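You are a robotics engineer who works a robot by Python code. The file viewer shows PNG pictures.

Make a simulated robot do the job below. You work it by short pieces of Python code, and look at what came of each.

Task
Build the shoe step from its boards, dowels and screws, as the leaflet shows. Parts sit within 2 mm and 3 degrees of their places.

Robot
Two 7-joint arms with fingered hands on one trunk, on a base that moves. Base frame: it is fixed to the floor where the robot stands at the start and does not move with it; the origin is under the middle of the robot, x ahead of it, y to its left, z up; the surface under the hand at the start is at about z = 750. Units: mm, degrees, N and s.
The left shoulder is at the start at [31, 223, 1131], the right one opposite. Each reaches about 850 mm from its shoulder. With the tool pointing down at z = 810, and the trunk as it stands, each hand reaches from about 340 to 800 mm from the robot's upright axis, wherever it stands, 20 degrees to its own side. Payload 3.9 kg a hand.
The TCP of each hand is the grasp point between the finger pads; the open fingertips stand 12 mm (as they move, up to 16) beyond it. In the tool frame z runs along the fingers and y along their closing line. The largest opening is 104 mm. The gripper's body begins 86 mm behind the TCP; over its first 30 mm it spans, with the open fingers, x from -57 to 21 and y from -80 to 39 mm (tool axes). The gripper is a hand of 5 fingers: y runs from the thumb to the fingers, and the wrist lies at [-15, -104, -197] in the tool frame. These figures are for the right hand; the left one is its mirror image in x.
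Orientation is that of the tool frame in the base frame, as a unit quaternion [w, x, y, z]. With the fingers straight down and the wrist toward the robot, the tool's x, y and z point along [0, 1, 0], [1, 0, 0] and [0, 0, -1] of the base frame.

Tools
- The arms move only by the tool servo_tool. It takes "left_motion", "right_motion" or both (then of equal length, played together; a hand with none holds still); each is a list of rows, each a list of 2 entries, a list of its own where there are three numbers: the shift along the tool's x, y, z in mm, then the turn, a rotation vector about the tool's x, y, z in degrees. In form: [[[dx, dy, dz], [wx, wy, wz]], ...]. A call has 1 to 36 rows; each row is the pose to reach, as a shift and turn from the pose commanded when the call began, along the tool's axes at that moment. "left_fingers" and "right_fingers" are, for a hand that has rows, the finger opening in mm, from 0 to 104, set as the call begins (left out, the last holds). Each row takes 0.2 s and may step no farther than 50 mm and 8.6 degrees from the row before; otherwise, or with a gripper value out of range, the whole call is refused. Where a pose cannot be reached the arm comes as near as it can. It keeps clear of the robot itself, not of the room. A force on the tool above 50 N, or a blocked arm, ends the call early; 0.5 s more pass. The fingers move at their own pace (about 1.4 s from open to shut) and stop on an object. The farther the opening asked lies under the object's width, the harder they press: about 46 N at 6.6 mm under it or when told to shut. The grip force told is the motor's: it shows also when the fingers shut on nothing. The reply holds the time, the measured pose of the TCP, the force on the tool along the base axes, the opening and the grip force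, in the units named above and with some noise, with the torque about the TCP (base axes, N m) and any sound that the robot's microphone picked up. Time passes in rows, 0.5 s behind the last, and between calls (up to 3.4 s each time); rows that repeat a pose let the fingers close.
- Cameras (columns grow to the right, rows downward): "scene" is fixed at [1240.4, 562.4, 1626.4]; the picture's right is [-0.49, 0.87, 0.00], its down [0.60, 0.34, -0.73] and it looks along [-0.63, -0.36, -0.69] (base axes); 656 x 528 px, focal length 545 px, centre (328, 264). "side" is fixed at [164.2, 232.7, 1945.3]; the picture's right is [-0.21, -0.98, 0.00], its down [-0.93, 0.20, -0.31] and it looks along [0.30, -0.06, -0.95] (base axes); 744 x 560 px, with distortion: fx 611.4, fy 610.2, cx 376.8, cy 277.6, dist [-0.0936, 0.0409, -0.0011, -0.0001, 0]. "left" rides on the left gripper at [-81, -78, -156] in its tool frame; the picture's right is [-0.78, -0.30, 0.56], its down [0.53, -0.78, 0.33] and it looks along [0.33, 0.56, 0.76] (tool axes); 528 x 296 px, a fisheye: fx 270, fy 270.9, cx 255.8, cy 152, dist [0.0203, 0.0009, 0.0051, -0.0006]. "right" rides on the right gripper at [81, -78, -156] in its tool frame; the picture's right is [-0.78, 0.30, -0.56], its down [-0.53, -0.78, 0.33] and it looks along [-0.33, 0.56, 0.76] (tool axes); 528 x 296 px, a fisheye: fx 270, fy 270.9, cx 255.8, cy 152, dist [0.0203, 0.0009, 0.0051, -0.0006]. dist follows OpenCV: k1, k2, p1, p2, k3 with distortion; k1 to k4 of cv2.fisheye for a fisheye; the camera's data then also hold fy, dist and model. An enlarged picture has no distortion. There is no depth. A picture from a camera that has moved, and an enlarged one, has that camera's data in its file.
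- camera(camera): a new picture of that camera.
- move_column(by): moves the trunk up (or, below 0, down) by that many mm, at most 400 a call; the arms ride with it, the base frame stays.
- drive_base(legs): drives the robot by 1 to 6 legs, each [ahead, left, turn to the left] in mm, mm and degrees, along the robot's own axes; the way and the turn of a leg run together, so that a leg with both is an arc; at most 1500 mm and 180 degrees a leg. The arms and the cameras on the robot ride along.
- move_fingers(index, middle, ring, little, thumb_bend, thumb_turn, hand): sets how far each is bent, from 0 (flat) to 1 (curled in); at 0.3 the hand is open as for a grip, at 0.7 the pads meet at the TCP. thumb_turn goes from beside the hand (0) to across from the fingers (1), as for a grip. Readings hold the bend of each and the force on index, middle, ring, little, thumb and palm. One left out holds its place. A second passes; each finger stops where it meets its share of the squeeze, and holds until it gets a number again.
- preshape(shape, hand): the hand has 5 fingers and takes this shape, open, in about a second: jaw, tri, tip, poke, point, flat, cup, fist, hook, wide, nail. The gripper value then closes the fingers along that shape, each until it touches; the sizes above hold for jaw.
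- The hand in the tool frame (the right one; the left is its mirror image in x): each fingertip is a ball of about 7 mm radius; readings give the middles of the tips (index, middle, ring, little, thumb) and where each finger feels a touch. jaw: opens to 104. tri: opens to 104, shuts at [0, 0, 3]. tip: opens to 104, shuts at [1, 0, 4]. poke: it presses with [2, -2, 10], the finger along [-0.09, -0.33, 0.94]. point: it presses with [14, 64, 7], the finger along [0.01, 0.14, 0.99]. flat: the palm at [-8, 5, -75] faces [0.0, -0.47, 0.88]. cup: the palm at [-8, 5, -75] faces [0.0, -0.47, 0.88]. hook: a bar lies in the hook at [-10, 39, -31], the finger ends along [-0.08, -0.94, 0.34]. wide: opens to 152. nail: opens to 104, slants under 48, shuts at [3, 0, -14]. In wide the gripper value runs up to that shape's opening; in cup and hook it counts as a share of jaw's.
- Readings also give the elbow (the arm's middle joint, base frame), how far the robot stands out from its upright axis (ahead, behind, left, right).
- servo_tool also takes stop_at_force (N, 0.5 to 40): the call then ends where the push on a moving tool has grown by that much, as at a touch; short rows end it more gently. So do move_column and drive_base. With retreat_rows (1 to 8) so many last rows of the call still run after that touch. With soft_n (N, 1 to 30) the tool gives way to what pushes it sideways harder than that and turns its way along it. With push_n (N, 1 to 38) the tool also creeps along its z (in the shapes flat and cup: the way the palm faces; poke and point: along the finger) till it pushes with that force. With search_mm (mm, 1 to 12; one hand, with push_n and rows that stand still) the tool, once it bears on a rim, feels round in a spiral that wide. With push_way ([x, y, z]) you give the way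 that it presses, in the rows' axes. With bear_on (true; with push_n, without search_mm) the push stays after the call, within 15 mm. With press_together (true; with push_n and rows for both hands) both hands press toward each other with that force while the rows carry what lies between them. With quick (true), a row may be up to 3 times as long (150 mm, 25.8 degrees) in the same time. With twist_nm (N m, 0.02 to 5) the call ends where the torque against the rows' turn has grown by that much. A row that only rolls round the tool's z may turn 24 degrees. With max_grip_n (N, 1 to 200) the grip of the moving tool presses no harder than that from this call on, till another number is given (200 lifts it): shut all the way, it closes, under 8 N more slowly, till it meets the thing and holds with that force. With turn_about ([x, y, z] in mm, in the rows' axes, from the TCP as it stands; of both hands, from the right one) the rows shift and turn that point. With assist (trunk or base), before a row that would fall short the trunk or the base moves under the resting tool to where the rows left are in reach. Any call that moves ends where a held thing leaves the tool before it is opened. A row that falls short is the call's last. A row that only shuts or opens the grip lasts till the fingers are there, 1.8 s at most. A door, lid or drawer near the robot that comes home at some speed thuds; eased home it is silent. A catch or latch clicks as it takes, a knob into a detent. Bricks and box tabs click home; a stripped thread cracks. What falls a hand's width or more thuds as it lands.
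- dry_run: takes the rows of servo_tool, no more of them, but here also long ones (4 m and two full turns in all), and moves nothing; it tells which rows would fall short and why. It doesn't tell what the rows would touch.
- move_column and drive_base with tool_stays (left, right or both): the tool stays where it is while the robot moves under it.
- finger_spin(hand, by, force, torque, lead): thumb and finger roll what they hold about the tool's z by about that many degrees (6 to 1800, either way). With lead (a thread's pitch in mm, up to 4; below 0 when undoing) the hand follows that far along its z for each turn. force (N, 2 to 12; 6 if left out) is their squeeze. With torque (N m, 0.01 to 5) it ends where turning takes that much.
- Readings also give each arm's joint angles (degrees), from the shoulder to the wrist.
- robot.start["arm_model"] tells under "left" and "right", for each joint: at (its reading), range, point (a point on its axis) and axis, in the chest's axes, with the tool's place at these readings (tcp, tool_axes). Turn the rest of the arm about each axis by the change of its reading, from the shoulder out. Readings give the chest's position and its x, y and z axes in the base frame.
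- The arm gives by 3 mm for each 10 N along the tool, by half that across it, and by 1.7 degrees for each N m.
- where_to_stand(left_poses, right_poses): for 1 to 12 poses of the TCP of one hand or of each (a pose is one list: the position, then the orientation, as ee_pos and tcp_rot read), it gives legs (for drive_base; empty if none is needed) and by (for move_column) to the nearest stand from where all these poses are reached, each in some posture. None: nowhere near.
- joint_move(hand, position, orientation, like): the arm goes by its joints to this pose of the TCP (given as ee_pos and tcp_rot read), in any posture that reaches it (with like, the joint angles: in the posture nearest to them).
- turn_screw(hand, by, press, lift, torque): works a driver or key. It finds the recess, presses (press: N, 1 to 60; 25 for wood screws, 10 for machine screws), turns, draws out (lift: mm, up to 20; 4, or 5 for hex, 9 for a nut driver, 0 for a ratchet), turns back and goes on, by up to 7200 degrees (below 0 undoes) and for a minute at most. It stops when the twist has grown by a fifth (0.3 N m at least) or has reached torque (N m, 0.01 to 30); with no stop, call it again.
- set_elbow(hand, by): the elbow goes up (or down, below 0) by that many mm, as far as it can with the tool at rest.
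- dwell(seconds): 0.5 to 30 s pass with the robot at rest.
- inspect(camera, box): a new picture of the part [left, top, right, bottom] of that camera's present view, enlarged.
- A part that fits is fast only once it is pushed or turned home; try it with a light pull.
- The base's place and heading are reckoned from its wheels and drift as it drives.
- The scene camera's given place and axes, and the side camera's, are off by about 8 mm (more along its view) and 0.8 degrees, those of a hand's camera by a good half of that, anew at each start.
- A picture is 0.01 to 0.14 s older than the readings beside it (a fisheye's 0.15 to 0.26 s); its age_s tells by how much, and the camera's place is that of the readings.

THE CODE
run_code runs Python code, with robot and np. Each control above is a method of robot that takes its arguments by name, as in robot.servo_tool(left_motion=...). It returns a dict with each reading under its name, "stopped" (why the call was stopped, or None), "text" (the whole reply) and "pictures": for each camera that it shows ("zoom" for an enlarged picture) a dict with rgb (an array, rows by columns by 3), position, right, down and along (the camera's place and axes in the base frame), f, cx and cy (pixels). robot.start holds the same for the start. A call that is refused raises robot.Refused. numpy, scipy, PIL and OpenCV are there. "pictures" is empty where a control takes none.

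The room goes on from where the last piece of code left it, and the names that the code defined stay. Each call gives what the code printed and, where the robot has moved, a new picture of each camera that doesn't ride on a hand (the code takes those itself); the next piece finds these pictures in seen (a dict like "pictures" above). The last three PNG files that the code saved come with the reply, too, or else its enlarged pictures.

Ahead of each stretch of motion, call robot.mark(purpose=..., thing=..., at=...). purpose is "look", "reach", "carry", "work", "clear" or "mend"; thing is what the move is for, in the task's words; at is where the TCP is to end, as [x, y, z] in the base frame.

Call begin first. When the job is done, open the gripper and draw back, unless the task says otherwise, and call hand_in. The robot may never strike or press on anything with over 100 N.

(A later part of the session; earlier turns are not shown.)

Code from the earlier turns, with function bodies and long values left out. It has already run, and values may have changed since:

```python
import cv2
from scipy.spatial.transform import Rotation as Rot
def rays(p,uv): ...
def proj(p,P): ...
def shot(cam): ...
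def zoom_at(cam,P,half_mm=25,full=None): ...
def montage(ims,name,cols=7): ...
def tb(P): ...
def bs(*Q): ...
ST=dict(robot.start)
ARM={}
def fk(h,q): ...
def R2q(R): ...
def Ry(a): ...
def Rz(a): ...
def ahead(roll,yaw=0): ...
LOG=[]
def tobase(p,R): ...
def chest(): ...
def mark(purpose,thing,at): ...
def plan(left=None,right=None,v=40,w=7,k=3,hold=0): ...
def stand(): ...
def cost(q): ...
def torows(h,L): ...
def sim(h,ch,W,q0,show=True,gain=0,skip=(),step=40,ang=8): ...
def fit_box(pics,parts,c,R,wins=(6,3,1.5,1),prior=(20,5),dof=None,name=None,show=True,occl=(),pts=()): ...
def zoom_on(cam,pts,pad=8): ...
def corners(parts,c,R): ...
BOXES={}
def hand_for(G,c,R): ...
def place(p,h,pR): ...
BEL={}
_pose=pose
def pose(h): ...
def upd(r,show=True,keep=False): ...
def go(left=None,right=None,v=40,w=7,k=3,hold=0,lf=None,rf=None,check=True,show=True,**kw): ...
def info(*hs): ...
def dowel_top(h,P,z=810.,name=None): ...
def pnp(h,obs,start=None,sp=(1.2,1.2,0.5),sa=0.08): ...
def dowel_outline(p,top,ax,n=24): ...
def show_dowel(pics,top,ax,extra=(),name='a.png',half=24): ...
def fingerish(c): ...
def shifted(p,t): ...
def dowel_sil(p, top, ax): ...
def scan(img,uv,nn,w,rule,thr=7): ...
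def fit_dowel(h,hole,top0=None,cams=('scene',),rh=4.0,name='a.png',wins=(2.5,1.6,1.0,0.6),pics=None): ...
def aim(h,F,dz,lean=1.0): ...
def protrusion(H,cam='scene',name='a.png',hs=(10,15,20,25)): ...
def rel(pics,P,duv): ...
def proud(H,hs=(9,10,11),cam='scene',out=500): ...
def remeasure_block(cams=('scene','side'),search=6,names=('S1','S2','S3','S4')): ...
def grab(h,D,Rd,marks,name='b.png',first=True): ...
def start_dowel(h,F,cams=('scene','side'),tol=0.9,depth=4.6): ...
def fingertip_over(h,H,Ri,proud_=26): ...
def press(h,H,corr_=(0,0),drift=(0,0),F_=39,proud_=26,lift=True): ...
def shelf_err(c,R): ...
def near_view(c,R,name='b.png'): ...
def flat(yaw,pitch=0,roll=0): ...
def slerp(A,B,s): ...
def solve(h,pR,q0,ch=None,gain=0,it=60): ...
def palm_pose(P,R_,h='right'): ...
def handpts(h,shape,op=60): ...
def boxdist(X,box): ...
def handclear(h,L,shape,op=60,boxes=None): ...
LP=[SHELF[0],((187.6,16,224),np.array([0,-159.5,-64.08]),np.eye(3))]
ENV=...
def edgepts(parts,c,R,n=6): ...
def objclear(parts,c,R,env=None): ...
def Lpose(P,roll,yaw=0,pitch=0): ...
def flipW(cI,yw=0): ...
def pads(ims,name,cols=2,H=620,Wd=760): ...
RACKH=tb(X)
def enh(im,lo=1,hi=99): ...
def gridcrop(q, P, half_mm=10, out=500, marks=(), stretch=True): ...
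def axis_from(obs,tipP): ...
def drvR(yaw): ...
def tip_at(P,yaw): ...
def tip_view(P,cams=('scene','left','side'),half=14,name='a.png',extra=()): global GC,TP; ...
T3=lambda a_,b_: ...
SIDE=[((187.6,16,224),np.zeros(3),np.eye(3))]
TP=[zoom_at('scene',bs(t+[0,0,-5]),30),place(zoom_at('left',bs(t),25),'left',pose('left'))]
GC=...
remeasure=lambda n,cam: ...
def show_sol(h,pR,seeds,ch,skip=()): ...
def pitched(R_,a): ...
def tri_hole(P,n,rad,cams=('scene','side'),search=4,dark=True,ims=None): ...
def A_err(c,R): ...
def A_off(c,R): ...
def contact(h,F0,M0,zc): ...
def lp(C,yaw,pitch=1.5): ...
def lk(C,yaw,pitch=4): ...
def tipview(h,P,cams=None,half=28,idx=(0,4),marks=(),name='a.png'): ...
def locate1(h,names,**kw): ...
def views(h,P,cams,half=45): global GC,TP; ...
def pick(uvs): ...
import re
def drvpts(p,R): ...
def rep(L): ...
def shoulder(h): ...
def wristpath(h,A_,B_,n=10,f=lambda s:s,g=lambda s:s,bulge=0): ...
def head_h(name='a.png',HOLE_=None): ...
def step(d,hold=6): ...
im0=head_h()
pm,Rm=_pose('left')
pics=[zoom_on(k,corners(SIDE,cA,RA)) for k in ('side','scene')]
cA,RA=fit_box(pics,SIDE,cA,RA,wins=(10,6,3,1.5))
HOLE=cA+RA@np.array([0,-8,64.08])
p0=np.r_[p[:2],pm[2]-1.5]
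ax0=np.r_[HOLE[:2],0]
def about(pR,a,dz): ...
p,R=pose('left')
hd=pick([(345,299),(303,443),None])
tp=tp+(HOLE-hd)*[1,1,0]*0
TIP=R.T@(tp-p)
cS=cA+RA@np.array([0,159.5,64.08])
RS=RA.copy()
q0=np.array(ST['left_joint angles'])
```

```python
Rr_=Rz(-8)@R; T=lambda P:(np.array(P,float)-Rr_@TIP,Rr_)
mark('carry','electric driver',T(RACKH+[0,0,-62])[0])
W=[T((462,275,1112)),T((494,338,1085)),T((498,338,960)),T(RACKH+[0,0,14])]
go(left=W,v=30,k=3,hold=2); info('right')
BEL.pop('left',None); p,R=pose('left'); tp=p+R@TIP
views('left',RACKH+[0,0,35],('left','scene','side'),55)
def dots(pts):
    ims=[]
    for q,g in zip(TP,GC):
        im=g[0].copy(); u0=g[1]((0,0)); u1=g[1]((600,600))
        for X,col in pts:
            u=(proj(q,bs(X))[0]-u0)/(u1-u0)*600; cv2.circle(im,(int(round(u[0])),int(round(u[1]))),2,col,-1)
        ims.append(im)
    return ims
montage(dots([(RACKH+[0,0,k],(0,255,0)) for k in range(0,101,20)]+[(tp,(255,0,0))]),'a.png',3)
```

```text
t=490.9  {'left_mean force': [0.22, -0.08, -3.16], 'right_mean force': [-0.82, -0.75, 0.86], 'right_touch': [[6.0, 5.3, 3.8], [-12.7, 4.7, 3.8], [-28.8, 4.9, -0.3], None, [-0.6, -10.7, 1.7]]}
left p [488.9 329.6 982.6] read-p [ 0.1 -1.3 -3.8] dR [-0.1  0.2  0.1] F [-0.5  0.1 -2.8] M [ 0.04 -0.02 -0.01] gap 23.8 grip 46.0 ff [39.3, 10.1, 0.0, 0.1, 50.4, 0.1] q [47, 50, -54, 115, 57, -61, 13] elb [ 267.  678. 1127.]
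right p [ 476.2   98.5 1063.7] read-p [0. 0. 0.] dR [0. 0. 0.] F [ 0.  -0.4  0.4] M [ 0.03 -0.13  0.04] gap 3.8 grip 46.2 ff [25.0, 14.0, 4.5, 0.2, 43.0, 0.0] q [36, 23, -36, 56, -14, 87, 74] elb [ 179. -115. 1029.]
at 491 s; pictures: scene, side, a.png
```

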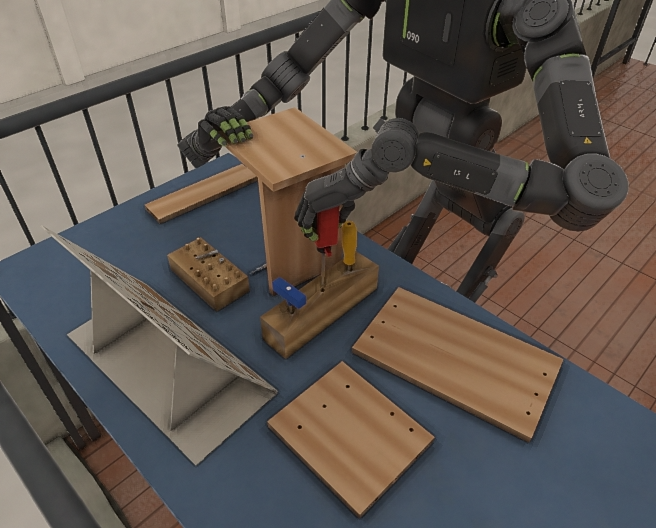

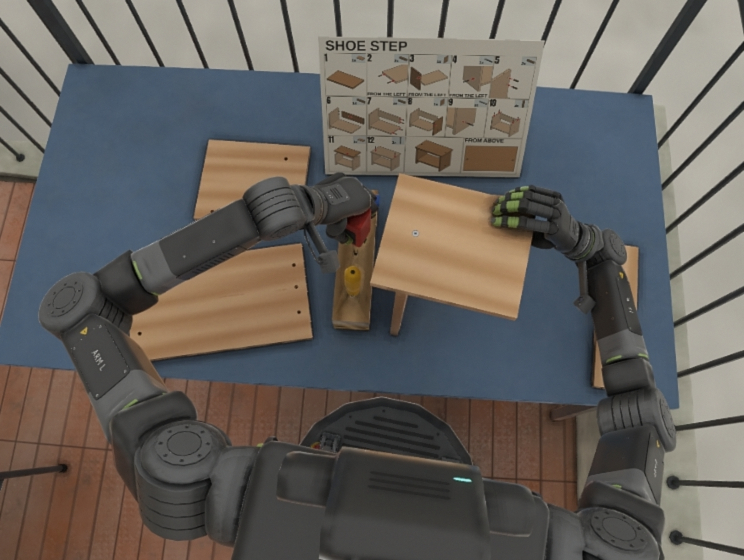

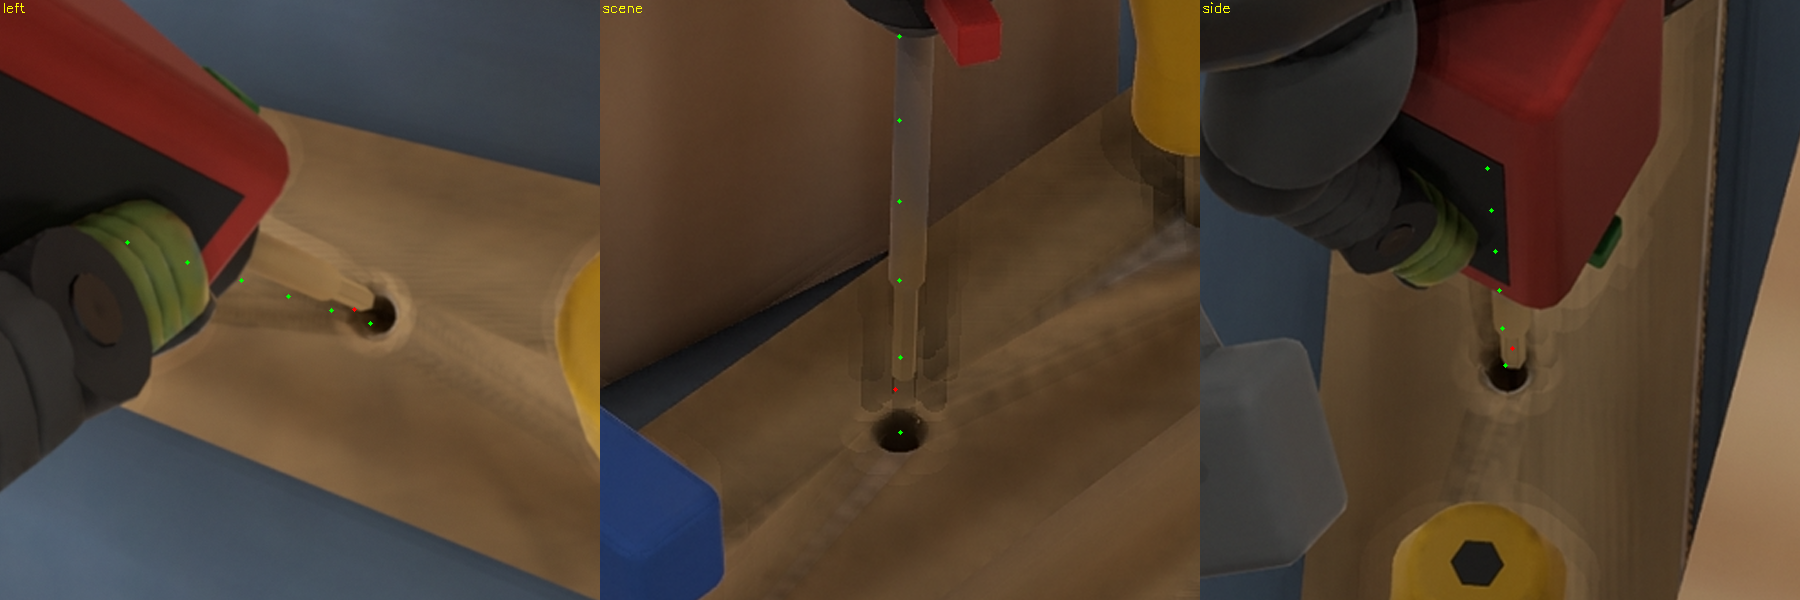

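```python
tp=pick([(368,299),(303,375),(314,358)]); ho=pick([(376,315),(300,432),(307,373)]); print(ho-tp)
def line3(obs):
    N=[np.cross(tb(rays(TP[i],GC[i][1](a_))[0]),tb(rays(TP[i],GC[i][1](b_))[0])) for i,a_,b_ in obs]; N=np.array([n/np.linalg.norm(n) for n in N])
    d=np.linalg.svd(N)[2][-1]; return d*np.sign(d[2])
ax=line3([(0,(368,299),(255,239)),(1,(303,375),(314,40))]); print(ax,np.degrees(ax[:2]))
```

```text
[493.24 327.99 831.65] [1.22, 0.56, 0.81]
[495.39 329.87 819.15] [0.91, 0.15, 0.77]
[  2.14   1.88 -12.5 ]
[-0.08 -0.04  1.  ] [-4.46 -2.29]
at 491 s; pictures: none, as the robot has not moved
```

```python
p,R=pose('left'); TIP=R.T@(tp-p); Q=Rot.from_rotvec(0.9*np.cross(ax,[0,0,1.])).as_matrix(); R2=Q@R; T=lambda P:(np.array(P,float)-R2@TIP,R2)
go(left=[T(ho+[0,0,7]),T(ho+[0,0,-10])],v=5,w=1.6,k=2,hold=1,stop_at_force=6)
views('left',RACKH+[0,0,25],('left','scene','side'),45)
montage(dots([(ho+[0,0,k],(0,255,0)) for k in range(0,101,20)]),'a.png',3)
```

```text
t=493.1  {'right_touch': [[5.7, 5.0, 4.4], [-11.3, 5.4, 4.2], [-26.6, 4.9, -0.6], [-38.3, 3.8, -12.6], [0.0, -10.7, 1.9]]}
left p [501.5 335.5 956.1] read-p [-1.   0.   1.9] dR [ 0.1 -0.3 -0.3] F [-0.3  0.1 -3.4] M [ 0.01 -0.01 -0.02] gap 23.8 grip 46.1 ff [39.3, 10.2, 0.1, 0.0, 50.1, 0.0] q [46, 50, -54, 108, 63, -57, 7] elb [ 266.  679. 1121.]
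at 493 s; pictures: scene, side, a.png
```

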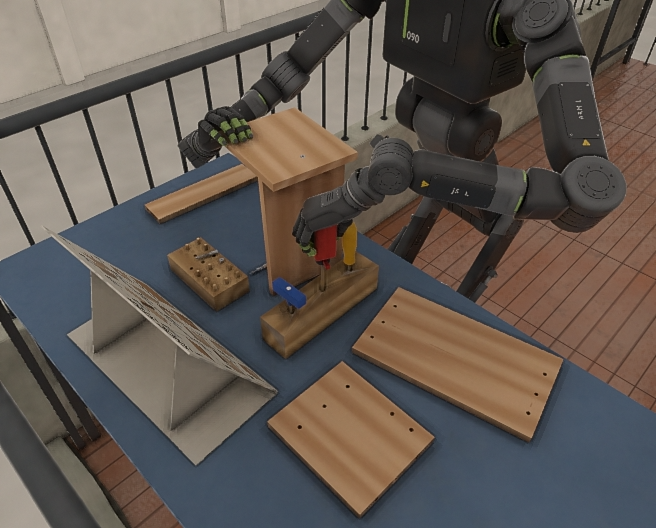

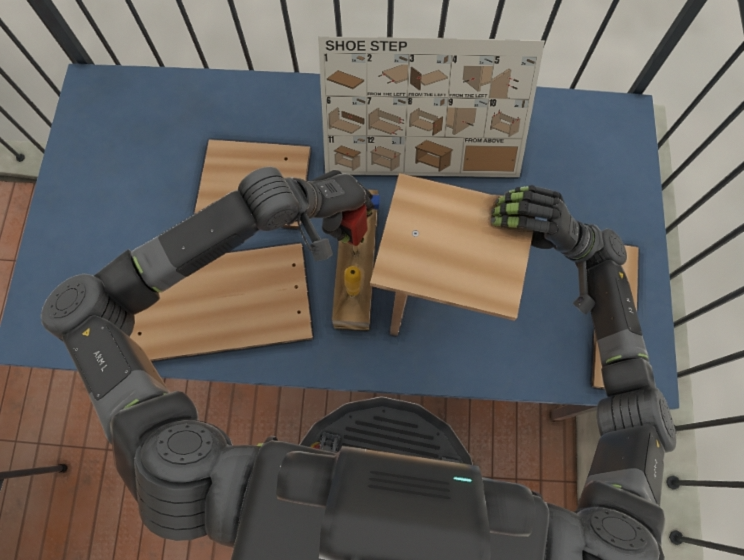

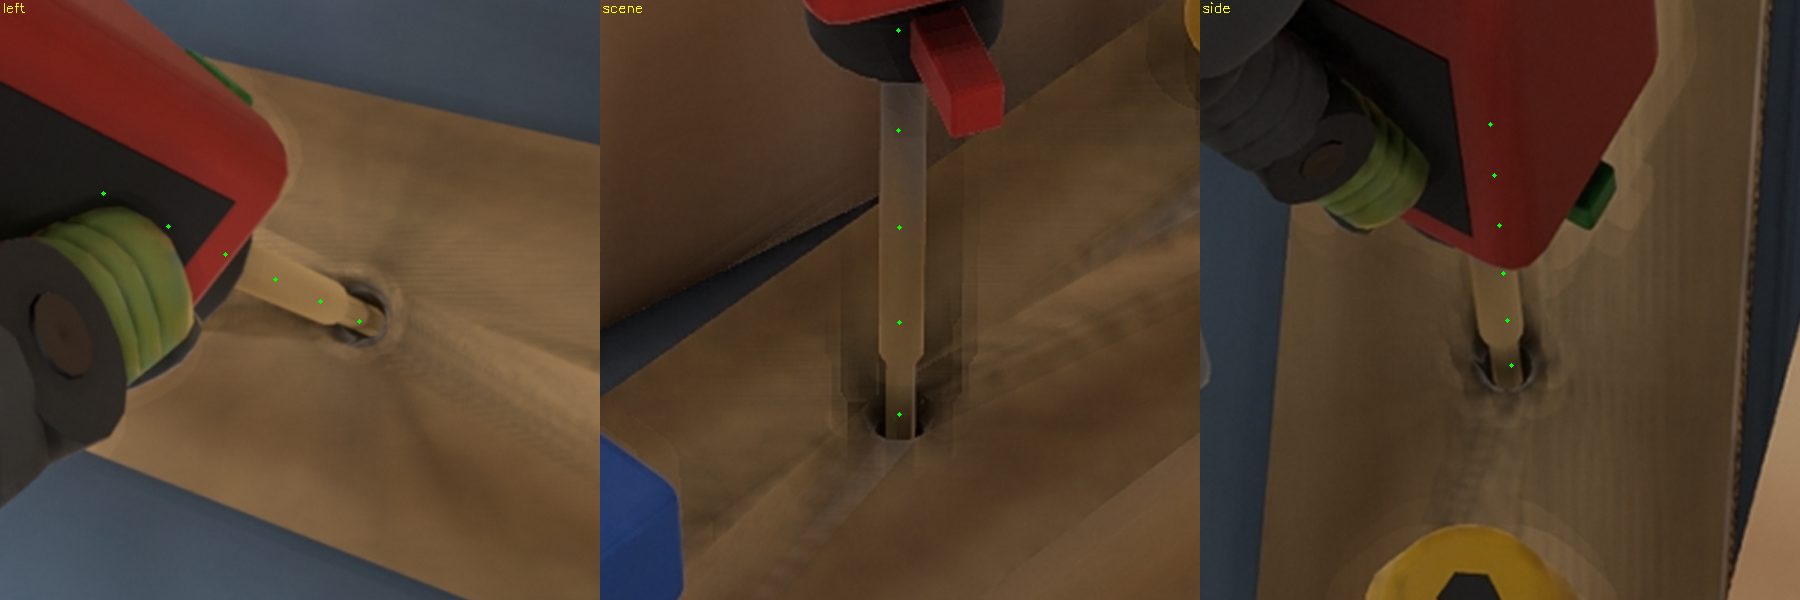

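```python
p,R=pose('left')
go(left=[(p+[0,0,-55],R)],v=5,k=1,hold=1,stop_at_force=4)
print(ST['reply']['text'].split('\n')[-1])
```

```text
t=496.2 STOPPED: stopped in row 12 (left hand): the force on the tool changed by as much as was asked; the commanded pose now lies on the row's line, as far along as the tool got {'right_touch': [[5.8, 5.4, 4.0], [-10.0, 5.5, 4.4], [-27.1, 4.9, 0.1], [-37.9, 3.0, -13.3], [0.1, -10.8, 2.3]], 'stopped in row 12 (left hand)': "the force on the tool changed by as much as was asked; the commanded pose now lies on the row's line, as far along as the tool got"}
left p [502.4 334.1 901.4] read-p [-1.   0.   1.9] dR [ 0.1 -0.3 -0.3] F [ 0.6  0.3 -2.6] M [ 0.03 -0.06  0.04] gap 23.7 grip 46.0 ff [38.5, 10.7, 0.1, 0.0, 50.0, 0.0] q [41, 48, -56, 103, 60, -51, 4] elb [ 256.  670. 1103.]
stopped in row 12 (left hand): the force on the tool changed by as much as was asked; the commanded pose now lies on the row's line, as far along as the tool got
at 496 s; pictures: scene, side
```

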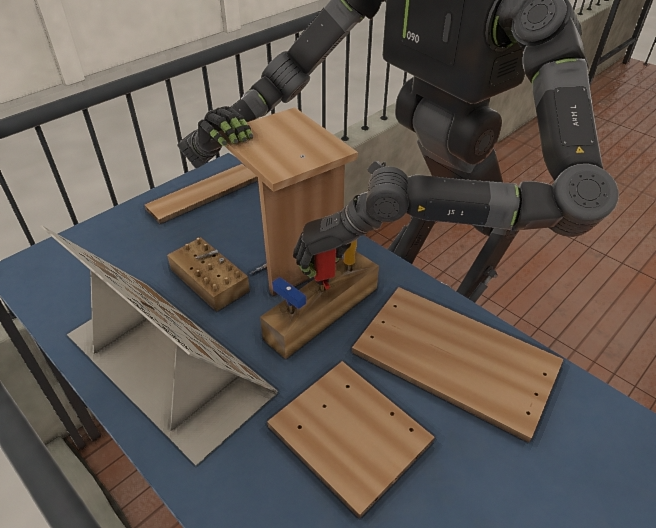

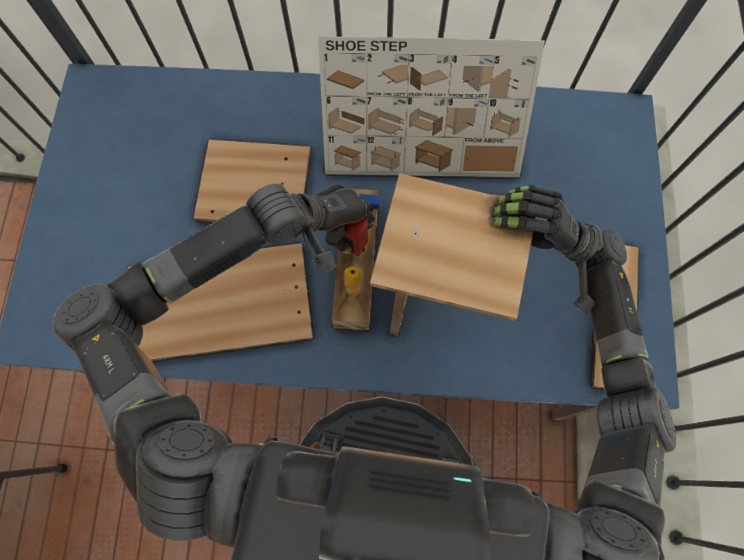

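```python
print(stand(),chest(),ENV)
rows=set()
for t in LOG:
    m=re.search(r'chest position: (\[.*?\])',t); a=re.search(r'chest axes: (\[\[.*?\]\])',t); b=re.search(r'robot x, y, heading: (\[.*?\])',t); tr=re.search(r'trunk travel left \(down, up\): (\[.*?\])',t)
    if m and a and b:
        c=np.array(eval(m.group(1))); A_=np.array(eval(a.group(1))); bb=eval(b.group(1)); rows.add((int(round(c[2],-1)),int(round((Rz(-bb[2])@(c-[bb[0],bb[1],0]))[0],-1)),round(float(np.degrees(np.arcsin(-A_[0][2]))))))
print(sorted(rows))
```

```text
(array([ 26.14, 243.2 ]), np.float64(-8.000379838717759)) (array([  -3.88,  250.02, 1269.3 ]), array([[ 0.99,  0.14,  0.  ],
       [-0.14,  0.99, -0.  ],
       [-0.  , -0.  ,  1.  ]])) {'rail': ((303, 80, 16), array([ 422., -201.,  758.]), array([[ 1.  ,  0.09,  0.  ],
       [-0.09,  1.  , -0.  ],
       [-0.  ,  0.  ,  1.  ]])), 'block': ((100, 190, 62), array([606.,  78., 781.]), array([[ 1.  , -0.03,  0.  ],
       [ 0.03,  1.  ,  0.  ],
       [ 0.  ,  0.  ,  1.  ]])), 'rack': ((280, 72, 70), array([496., 329., 785.]), array([[1., 0., 0.],
       [0., 1., 0.],
       [0., 0., 1.]])), 'tools': ((220, 60, 160), array([500., 328., 900.]), array([[1., 0., 0.],
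       [0., 1., 0.],
       [0., 0., 1.]]))}
[(1130, -10, 4), (1140, -10, 4), (1160, -20, 3), (1160, -10, 3), (1170, -20, 2), (1170, -20, 3), (1210, -30, 1), (1210, -20, 1), (1270, -30, 0)]
at 496 s; pictures: none, as the robot has not moved
```

```python
def chest_at(U,V,hd,z):
    x=np.interp(z,[1000,1135,1165,1210,1270],[30,-9,-17,-25,-30]); pt=np.interp(z,[1000,1135,1165,1210,1270],[12,4.3,2.6,1,0])
    return np.array([U,V,0])+Rz(hd)@np.array([x,0,z]),Rz(hd)@Ry(pt)
def wts(left=None,right=None):
    f=lambda W:[[float(x) for x in tobase(np.array(p_,float),R_)[0]]+list(R2q(tobase(np.array(p_,float),R_)[1])) for p_,R_ in W]
    kw={}
    if left: kw['left_poses']=f(left)
    if right: kw['right_poses']=f(right)
    r=robot.where_to_stand(**kw); out={k:r.get(k) for k in('legs','by')}
    if r.get('legs') is not None:
        pp,hd=stand(); pp=np.array(pp)
        for a,l,t in r['legs']:
            n=50
            for i in range(n): pp=pp+Rz(hd+t*(i+.5)/n)[:2,:2]@np.array([a,l])/n
            hd+=t
        out['stand']=(pp.round(0).tolist(),round(float(hd),1))
    return out
pics=[zoom_on(k,corners(LP,cS,RS)) for k in ('side','scene')]
cS,RS=fit_box(pics,LP,cS,RS,wins=(6,3,1.5),name='a.png'); cA=cS+RS@np.array([0,-159.5,-64.08]); RA=RS.copy(); BOXES['A']=(BOXES['A'][0],cA,RA); BOXES['shelf']=(BOXES['shelf'][0],cS,RS)
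MG=np.array([[0,0,1],[1,0,0],[0,1,0.]]); Rg=RS@MG; pg=cS+RS@np.array([-93.8+66,-151.5+125,0]); G=(Rg.T@(cS-pg),MG.T)
Rf=np.array([[1,0,0],[0,0,-1],[0,1,0.]]); cF=np.array([356,15,917.5]); Hf=hand_for(G,cF,Rf); print(pg,Hf[0])
pre=(pg-Rg[:,2]*92,Rg); mid=((330,80,1000),ahead(0,0))
print(wts([pre,(pg,Rg)],[pose('right')])); print(wts([pre,(pg,Rg),mid,Hf],[pose('right')])); print(wts([mid,Hf,(Hf[0]-[90,0,0],Hf[1])]))
```

```text
fit c [444.77 228.45 902.34] axes [[0.9832, -0.1823, 0.0011], [0.0028, 0.0087, -1.0], [0.1823, 0.9832, 0.0091]] n/med [(214, 0.08), (375, 0.11)]
[417.36 233.28 928.81] [328.2  15.  891. ]
{'legs': [[150.0, -225.0, 0.0]], 'by': 0.0, 'stand': ([143.0, -0.0], -8.0)}
{'legs': [[75.0, -300.0, 0.0]], 'by': -100.0, 'stand': ([59.0, -64.0], -8.0)}
{'legs': [[-75.0, -75.0, 0.0]], 'by': -100.0, 'stand': ([-59.0, 179.0], -8.0)}
at 496 s; pictures: scene, side, a.png
```

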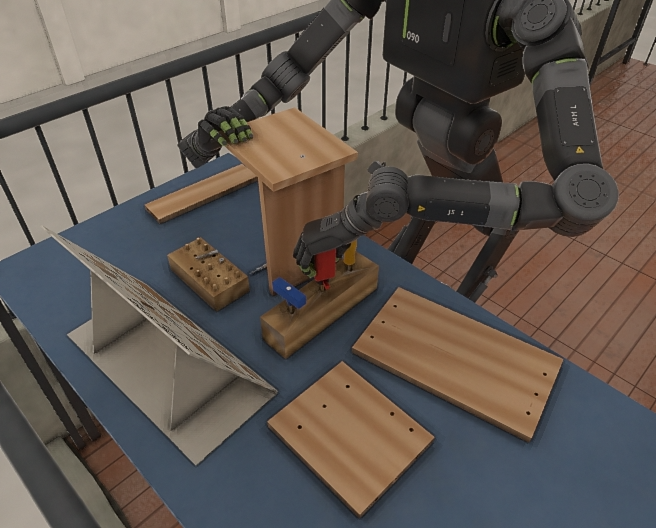

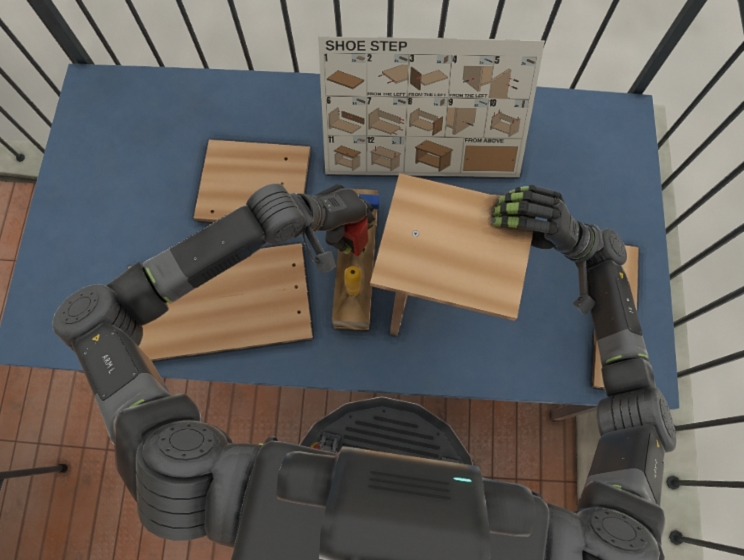

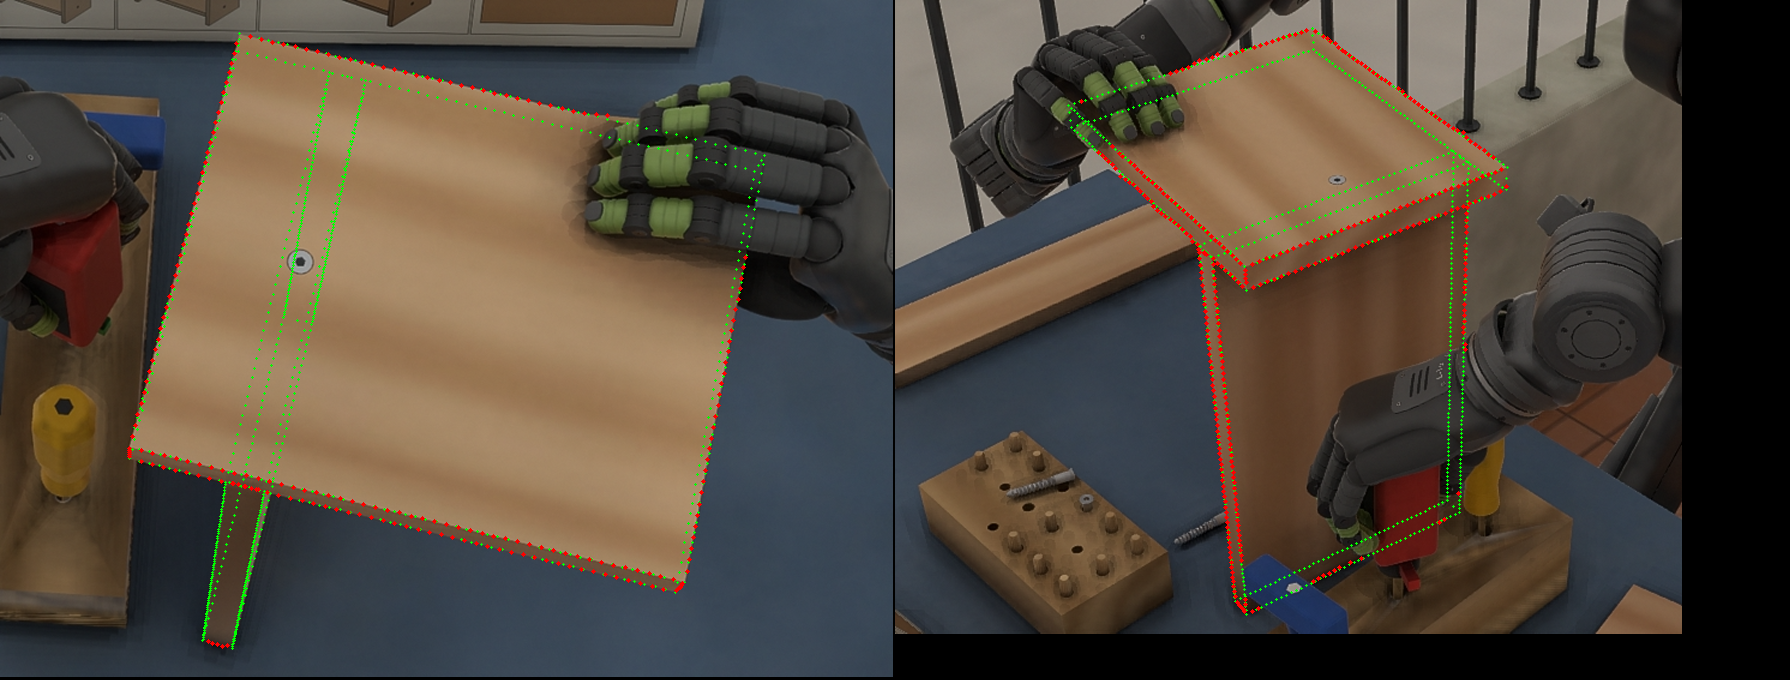

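```python
def torso_clear(ch,Pw):
    X=(np.r_[np.linspace(Pw[3],Pw[5],6),[Pw[6]]]-ch[0])@ch[1]
    d=np.linalg.norm(np.maximum(0,np.abs(X-[10,0,-230])-[120,140,330]),axis=1); return int(d.min()-52)
def lim(h,q): r=ARM[h]['rng']; return int(np.minimum(q-r[:,0],r[:,1]-q).min())
rng=np.random.default_rng(0)
def sols(h,pR,ch,n=40):
    out=[]; r=ARM[h]['rng']
    for i in range(n):
        q,e=solve(h,pR,r[:,0]+(r[:,1]-r[:,0])*(0.2+0.6*rng.random(7)),ch,gain=0.1,it=50)
        if e<1 and not any(np.abs(q-o).max()<25 for o in out): out.append(q)
    return out
ch=chest_at(-110,90,-5,1170)
for name,pR in(('pre',pre),('grip',(pg,Rg)),('final',Hf)):
    print(name)
    for q in sols('left',pR,ch):
        Pw=ch[0]+fk('left',q)[2]@ch[1].T; print('  ',q.round(0),'elb',Pw[3].round(0),torso_clear(ch,Pw),lim('left',q))
print(solve('right',pose('right'),np.array(ST['right_joint angles']),ch))
```

```text
pre
   [-10.  11. -31. 122. 100.  66. -18.] elb [-119.  366.  848.] -11 21
   [-13.   6. -27. 122. -83. -60. 161.] elb [-137.  341.  848.] -23 10
grip
   [  4.   6. -28. 109. 105.  62. -20.] elb [-40. 331. 842.] 19 28
   [  55.   34.  -96.  109.  -33. -112. -166.] elb [169. 456. 995.] 141 3
   [  2.   1. -23. 109. -78. -57. 159.] elb [-55. 306. 840.] 3 13
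final
   [ 33.  26. -80. 113. -53. -49.  -4.] elb [ 97. 421. 907.] 63 30
   [ -15.  -16.  -22.  113. -141.   22.   32.] elb [-152.  219.  864.] -52 6
   [ -3.   4. -38. 113. -23. -18. -68.] elb [-83. 324. 840.] -30 27
   [  6.  13. -49. 113. -44. -25. -38.] elb [-33. 367. 847.] 4 30
   [  64.   22. -114.  113.  134.   73. -161.] elb [ 208.  393. 1012.] 84 11
(array([ 60.92,   1.21, -38.62,  30.55, -17.48,  79.97,  73.4 ]), np.float64(3.2580833328260425e-13))
at 496 s; pictures: none, as the robot has not moved
```

```python
def flipW(V1=70):
    c0=pg; W=[(pg+[0,0,18],Rg),((385,V1+30,955),slerp(Rg,ahead(-90,0),0.6))]
    W+=[((350,V1,975),ahead(-70,0)),((335,V1,1005),ahead(-20,0)),((330,V1-15,1020),ahead(30,0)),((328,25,975),ahead(70,0)),(Hf[0]+[0,0,35],Hf[1]),Hf]
    return W
res=[]
for U in(-70,-110,-150):
 for V in(-30,20,70):
  for hd in(-5,10):
   for z in(1140,1200):
    ch=chest_at(U,V,hd,z); qr,er=solve('right',pose('right'),np.array(ST['right_joint angles']),ch)
    if er>0.5 or qr[3]<28: continue
    q,e=solve('left',pre,np.array([0,15,-35,120,-80,-58,150.]),ch,gain=0.15)
    q1,log=sim('left',ch,[pre,(pg,Rg)]+flipW(),q,show=False,gain=0.1,skip=('A','shelf'))
    res.append((U,V,hd,z,int(qr[3]),round(max([e]+[l[6] for l in log]),1),min(lim('left',l[2]) for l in log),min(torso_clear(ch,l[3]) for l in log),int(min(abs(l[2][5]) for l in log)),int(max(l[4] for l in log)),min(l[5] for l in log),q.round(0).astype(int).tolist(),q1.round(0).astype(int).tolist()))
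for r_ in res: print(r_)
```

```text
(-70, -30, -5, 1140, 52, np.float64(2.6), 3, -52, 1, 12, (44, 'hand', 'sdrv'), [-28, -12, 7, 138, -58, -23, 139], [-18, 15, -22, 134, -160, 18, 75])
(-70, -30, -5, 1200, 32, np.float64(0.0), 3, -52, 2, 11, (44, 'hand', 'sdrv'), [-30, -9, 7, 126, -85, -21, 169], [-19, 19, -25, 121, -160, 5, 78])
(-70, -30, 10, 1140, 73, np.float64(0.0), 3, -52, 1, 12, (44, 'hand', 'sdrv'), [-18, -6, -7, 131, -51, -26, 129], [-3, 17, -37, 126, -157, 21, 77])
(-70, -30, 10, 1200, 60, np.float64(0.0), 3, -52, 0, 15, (44, 'hand', 'sdrv'), [-20, -20, 5, 119, -48, -6, 120], [-2, 21, -42, 114, -160, 7, 83])
(-70, 20, -5, 1140, 57, np.float64(0.0), 3, -52, 0, 8, (44, 'hand', 'sdrv'), [-27, 2, -11, 137, -77, -43, 156], [-19, 2, -25, 130, -158, 21, 62])
(-70, 20, -5, 1200, 40, np.float64(3.6), 3, -52, 0, 9, (44, 'hand', 'sdrv'), [-30, -8, -4, 126, -90, -31, 169], [-18, 9, -28, 118, -159, 8, 68])
(-70, 20, 10, 1140, 77, np.float64(0.0), 3, -52, 0, 9, (44, 'hand', 'sdrv'), [-17, -2, -20, 130, -69, -37, 144], [-7, 4, -37, 123, -156, 24, 64])
(-70, 20, 10, 1200, 65, np.float64(0.0), 3, -52, 2, 7, (44, 'hand', 'sdrv'), [-18, 3, -21, 118, -82, -37, 165], [-4, 11, -42, 111, -160, 10, 74])
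(-70, 70, -5, 1140, 60, np.float64(0.0), 3, -52, 0, 9, (44, 'hand', 'sdrv'), [-20, 9, -27, 134, -83, -60, 158], [-22, -15, -25, 125, -148, 25, 37])
(-70, 70, -5, 1200, 44, np.float64(3.9), 3, -52, 1, 7, (44, 'hand', 'sdrv'), [-25, 3, -21, 123, -90, -52, 169], [-17, -1, -30, 114, -159, 9, 59])
(-70, 70, 10, 1140, 79, np.float64(0.0), 3, -52, 3, 9, (44, 'hand', 'sdrv'), [-11, 4, -34, 127, -78, -52, 151], [-14, -12, -36, 118, -149, 28, 42])
(-70, 70, 10, 1200, 67, np.float64(0.0), 5, -52, 2, 7, (44, 'hand', 'sdrv'), [-12, 8, -35, 116, -84, -53, 167], [-8, 0, -42, 107, -152, 12, 56])
(-110, -30, -5, 1140, 28, np.float64(0.0), 3, -52, 1, 11, (44, 'hand', 'sdrv'), [-20, -8, 6, 134, -54, -28, 135], [-11, 15, -21, 129, -157, 20, 77])
(-110, -30, 10, 1140, 60, np.float64(0.0), 3, -52, 0, 11, (44, 'hand', 'sdrv'), [-10, -5, -8, 126, -51, -30, 130], [3, 13, -35, 120, -150, 22, 72])
(-110, -30, 10, 1200, 44, np.float64(0.0), 3, -52, 0, 13, (44, 'hand', 'sdrv'), [-13, -19, 4, 114, -54, -9, 125], [5, 20, -44, 109, -161, 7, 88])
(-110, 20, -5, 1140, 37, np.float64(0.0), 3, -52, 1, 8, (44, 'hand', 'sdrv'), [-19, -2, -8, 133, -71, -41, 149], [-11, 2, -23, 126, -157, 24, 64])
(-110, 20, 10, 1140, 64, np.float64(0.0), 3, -52, 0, 9, (44, 'hand', 'sdrv'), [-9, -2, -19, 124, -66, -39, 142], [-2, -1, -33, 117, -148, 27, 56])
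(-110, 20, 10, 1200, 49, np.float64(0.0), 3, -52, 2, 7, (44, 'hand', 'sdrv'), [-11, -1, -19, 113, -80, -35, 161], [3, 10, -43, 106, -160, 10, 78])
(-110, 70, -5, 1140, 41, np.float64(0.0), 3, -52, 4, 9, (44, 'hand', 'sdrv'), [-14, 4, -22, 130, -78, -56, 153], [-14, -15, -22, 121, -149, 28, 41])
(-110, 70, 10, 1140, 67, np.float64(0.0), 3, -52, 12, 19, (44, 'hand', 'sdrv'), [-5, 1, -32, 122, -74, -51, 149], [36, 18, -79, 113, -41, -38, -16])
(-110, 70, 10, 1200, 52, np.float64(0.0), 3, -52, 2, 7, (44, 'hand', 'sdrv'), [-7, 3, -32, 110, -82, -49, 165], [-2, -2, -40, 101, -148, 13, 55])
(-150, -30, 10, 1140, 42, np.float64(0.0), 3, -52, 1, 10, (44, 'hand', 'sdrv'), [-2, -5, -8, 119, -52, -31, 131], [9, 11, -34, 114, -144, 23, 69])
(-150, 20, 10, 1140, 48, np.float64(0.0), 3, -52, 1, 11, (44, 'hand', 'sdrv'), [-2, -3, -19, 118, -64, -40, 141], [3, -5, -29, 111, -142, 29, 50])
(-150, 70, 10, 1140, 51, np.float64(0.0), 3, -49, 23, 11, (44, 'hand', 'sdrv'), [1, -1, -30, 115, -72, -50, 148], [45, 17, -82, 106, -41, -37, -7])
(-150, 70, 10, 1200, 30, np.float64(0.9), 3, -52, 5, 10, (44, 'hand', 'sdrv'), [-1, 1, -30, 104, -80, -48, 164], [3, -7, -35, 95, -133, 15, 39])
at 496 s; pictures: none, as the robot has not moved
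```

```python
p,R=pose('left'); BEL.pop('left',None); p,R=pose('left')
W=[(p+[0,0,35],R),(p+R[:,0]*28+[0,8,95],R),((500,440,1095),Rz(10)@R)]
L=plan(left=W,v=30)['left']; print(handclear('left',L,'jaw',68))
q,log=sim('left',chest(),[pose('left')]+W,np.array(ST['left_joint angles']),skip=('rack',))
if min(handclear('left',L,'jaw',68))>14:
    mark('clear','electric driver',W[-1][0])
    go(left=[(p+[0,0,0.02],R)],k=1,hold=2,lf=68)
    print(ST['left_fingertips'])
    z1=zoom_at('scene',bs(RACKH+[0,0,90]),100); z2=zoom_at('side',bs(RACKH+[0,0,90]),80); f=shot('left')
    pads([z1['rgb'],z2['rgb'],cv2.resize(f['rgb'],None,fx=1.43,fy=1.43)],'a.png')
```

```text
[58, 61, 53, 58, 61, 75, 94, 116, 131, 138]
  [501. 334. 938.] [ 44  49 -55 106  62 -55   6] err 0.0 elbow [ 263.  676. 1112.] clear (45, 'hand', 'A')
  [523. 360. 996.] [ 50  52 -52 105  71 -61   2] err 0.0 elbow [ 272.  687. 1140.] clear (52, 'hand', 'A')
  [ 500.  440. 1095.] [ 54  67 -43 115  80 -68  11] err 0.0 elbow [ 229.  742. 1198.] clear (89, 'hand', 'A')
t=498.3  {'left_mean force': [0.12, 0.17, 0.4], 'right_mean force': [0.58, -1.07, -0.06], 'right_touch': [[6.8, 4.5, 3.4], [-10.0, 4.9, 3.9], [-26.6, 4.3, -0.7], [-38.7, 3.2, -11.8], [0.3, -11.0, 2.7]]}
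left p [501.4 334.2 903.3] read-p [ 0.5  0.  -0. ] dR [-0.2  0.  -0.1] F [-0.5  0.7  0.4] M [-0.01  0.06 -0.01] gap 54.0 grip 6.3 ff [3.3, 0.1, 0.0, 0.1, 3.2, 0.0] q [41, 48, -56, 103, 60, -51, 4] elb [ 256.  675. 1102.]
[[-7.0, 36.2, 4.0], [10.5, 34.4, 2.8], [28.3, 32.8, 0.2], [42.9, 34.3, -12.0], [4.3, -34.3, 2.1]]
at 498 s; pictures: scene, side, a.png
```

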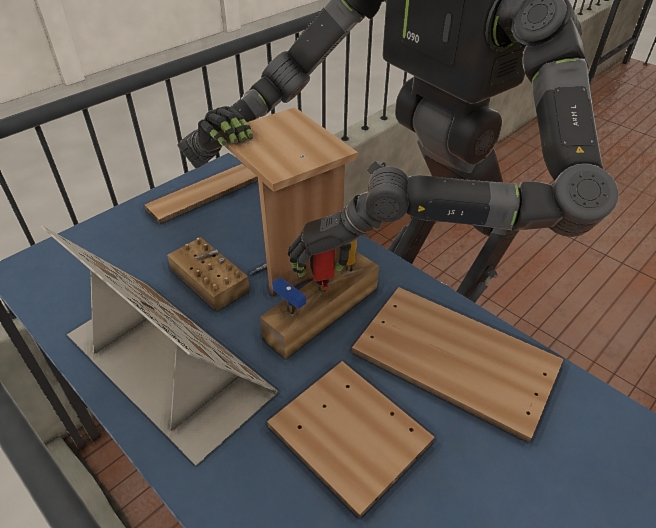

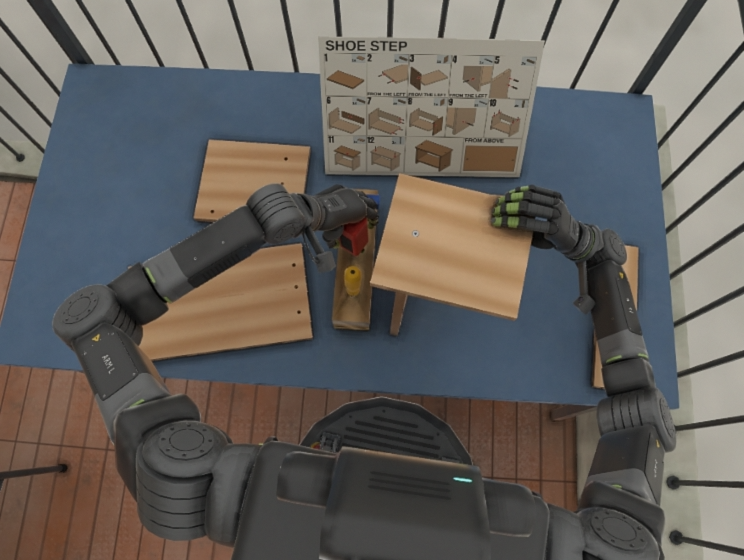

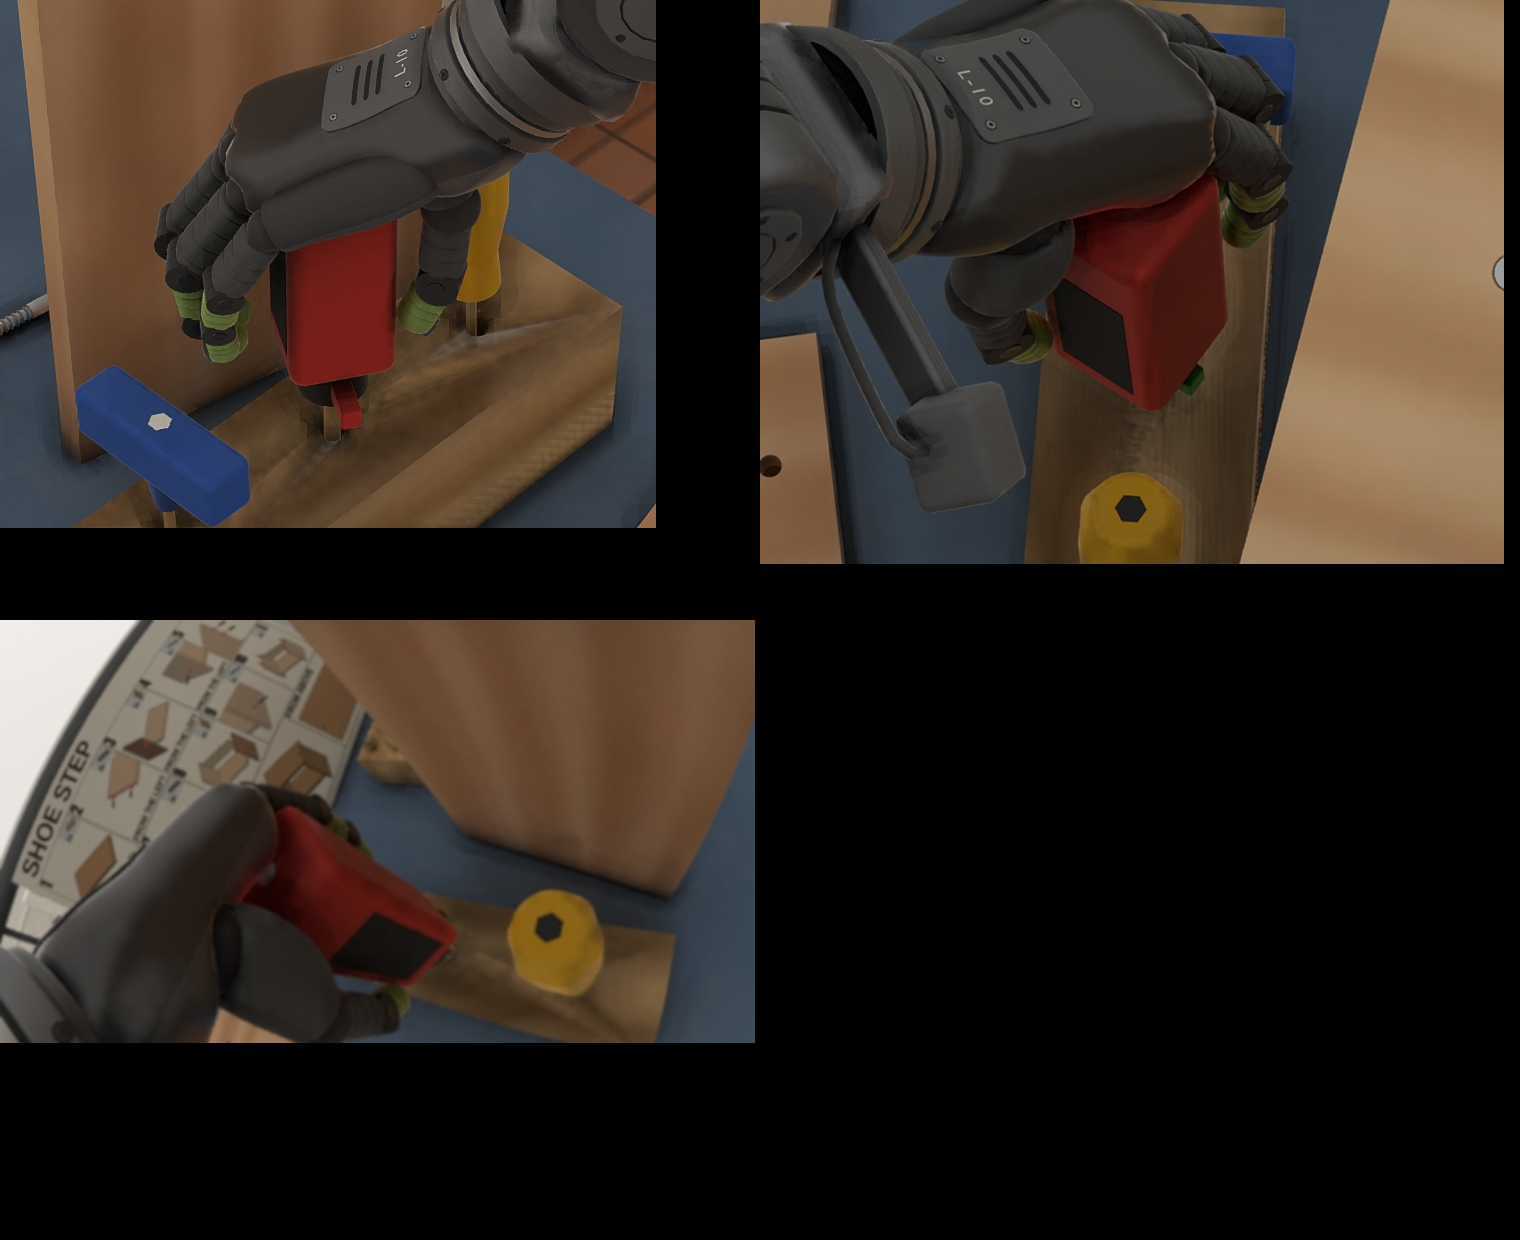

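```python
p,R=pose('left')
L=[(p,R)]*2+plan(left=[(p+[0,0,80],R),(p+R[:,0]*22+[0,12,112],R),((500,440,1095),Rz(10)@R)],v=26,k=2)['left']
print(handclear('left',L,'jaw',90))
def run(left=None,right=None,lf=None,rf=None,show=True,**kw):
    Ls={h:l for h,l in(('left',left),('right',right)) if l}; n=max(len(l) for l in Ls.values()); Ls={h:l+[l[-1]]*(n-len(l)) for h,l in Ls.items()}
    a={h+'_motion':torows(h,l) for h,l in Ls.items()}; r=robot.dry_run(**a)
    if 'every row is in reach' not in r['text']: raise RuntimeError(r['text'])
    if lf is not None: a['left_fingers']=lf
    if rf is not None: a['right_fingers']=rf
    r=upd(robot.servo_tool(**a,**kw),show)
    if show: info(*Ls)
    return r
run(left=L,lf=90)
z1=zoom_at('scene',bs(RACKH+[0,0,70]),100); z2=zoom_at('side',bs(RACKH+[0,0,90]),80); pads([z1['rgb'],z2['rgb']],'a.png')
```

```text
[53, 53, 53, 53, 41, 41, 38, 49, 66, 84, 104, 123, 133]
t=503.3  {'right_touch': [[6.0, 5.5, 3.7], [-9.9, 5.1, 4.1], [-26.9, 3.8, -0.1], [-37.9, 2.6, -12.0], [0.2, -11.9, 2.7]]}
left p [ 500.8  438.5 1094.3] read-p [0. 0. 0.] dR [0. 0. 0.] F [-0.7  0.1  0. ] M [-0.01  0.03 -0.01] gap 94.0 grip 0.1 ff [0.0, 0.0, 0.1, 0.0, 0.0, 0.0] q [53, 66, -42, 115, 80, -68, 10] elb [ 227.  739. 1195.]
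at 503 s; pictures: scene, side, a.png
```

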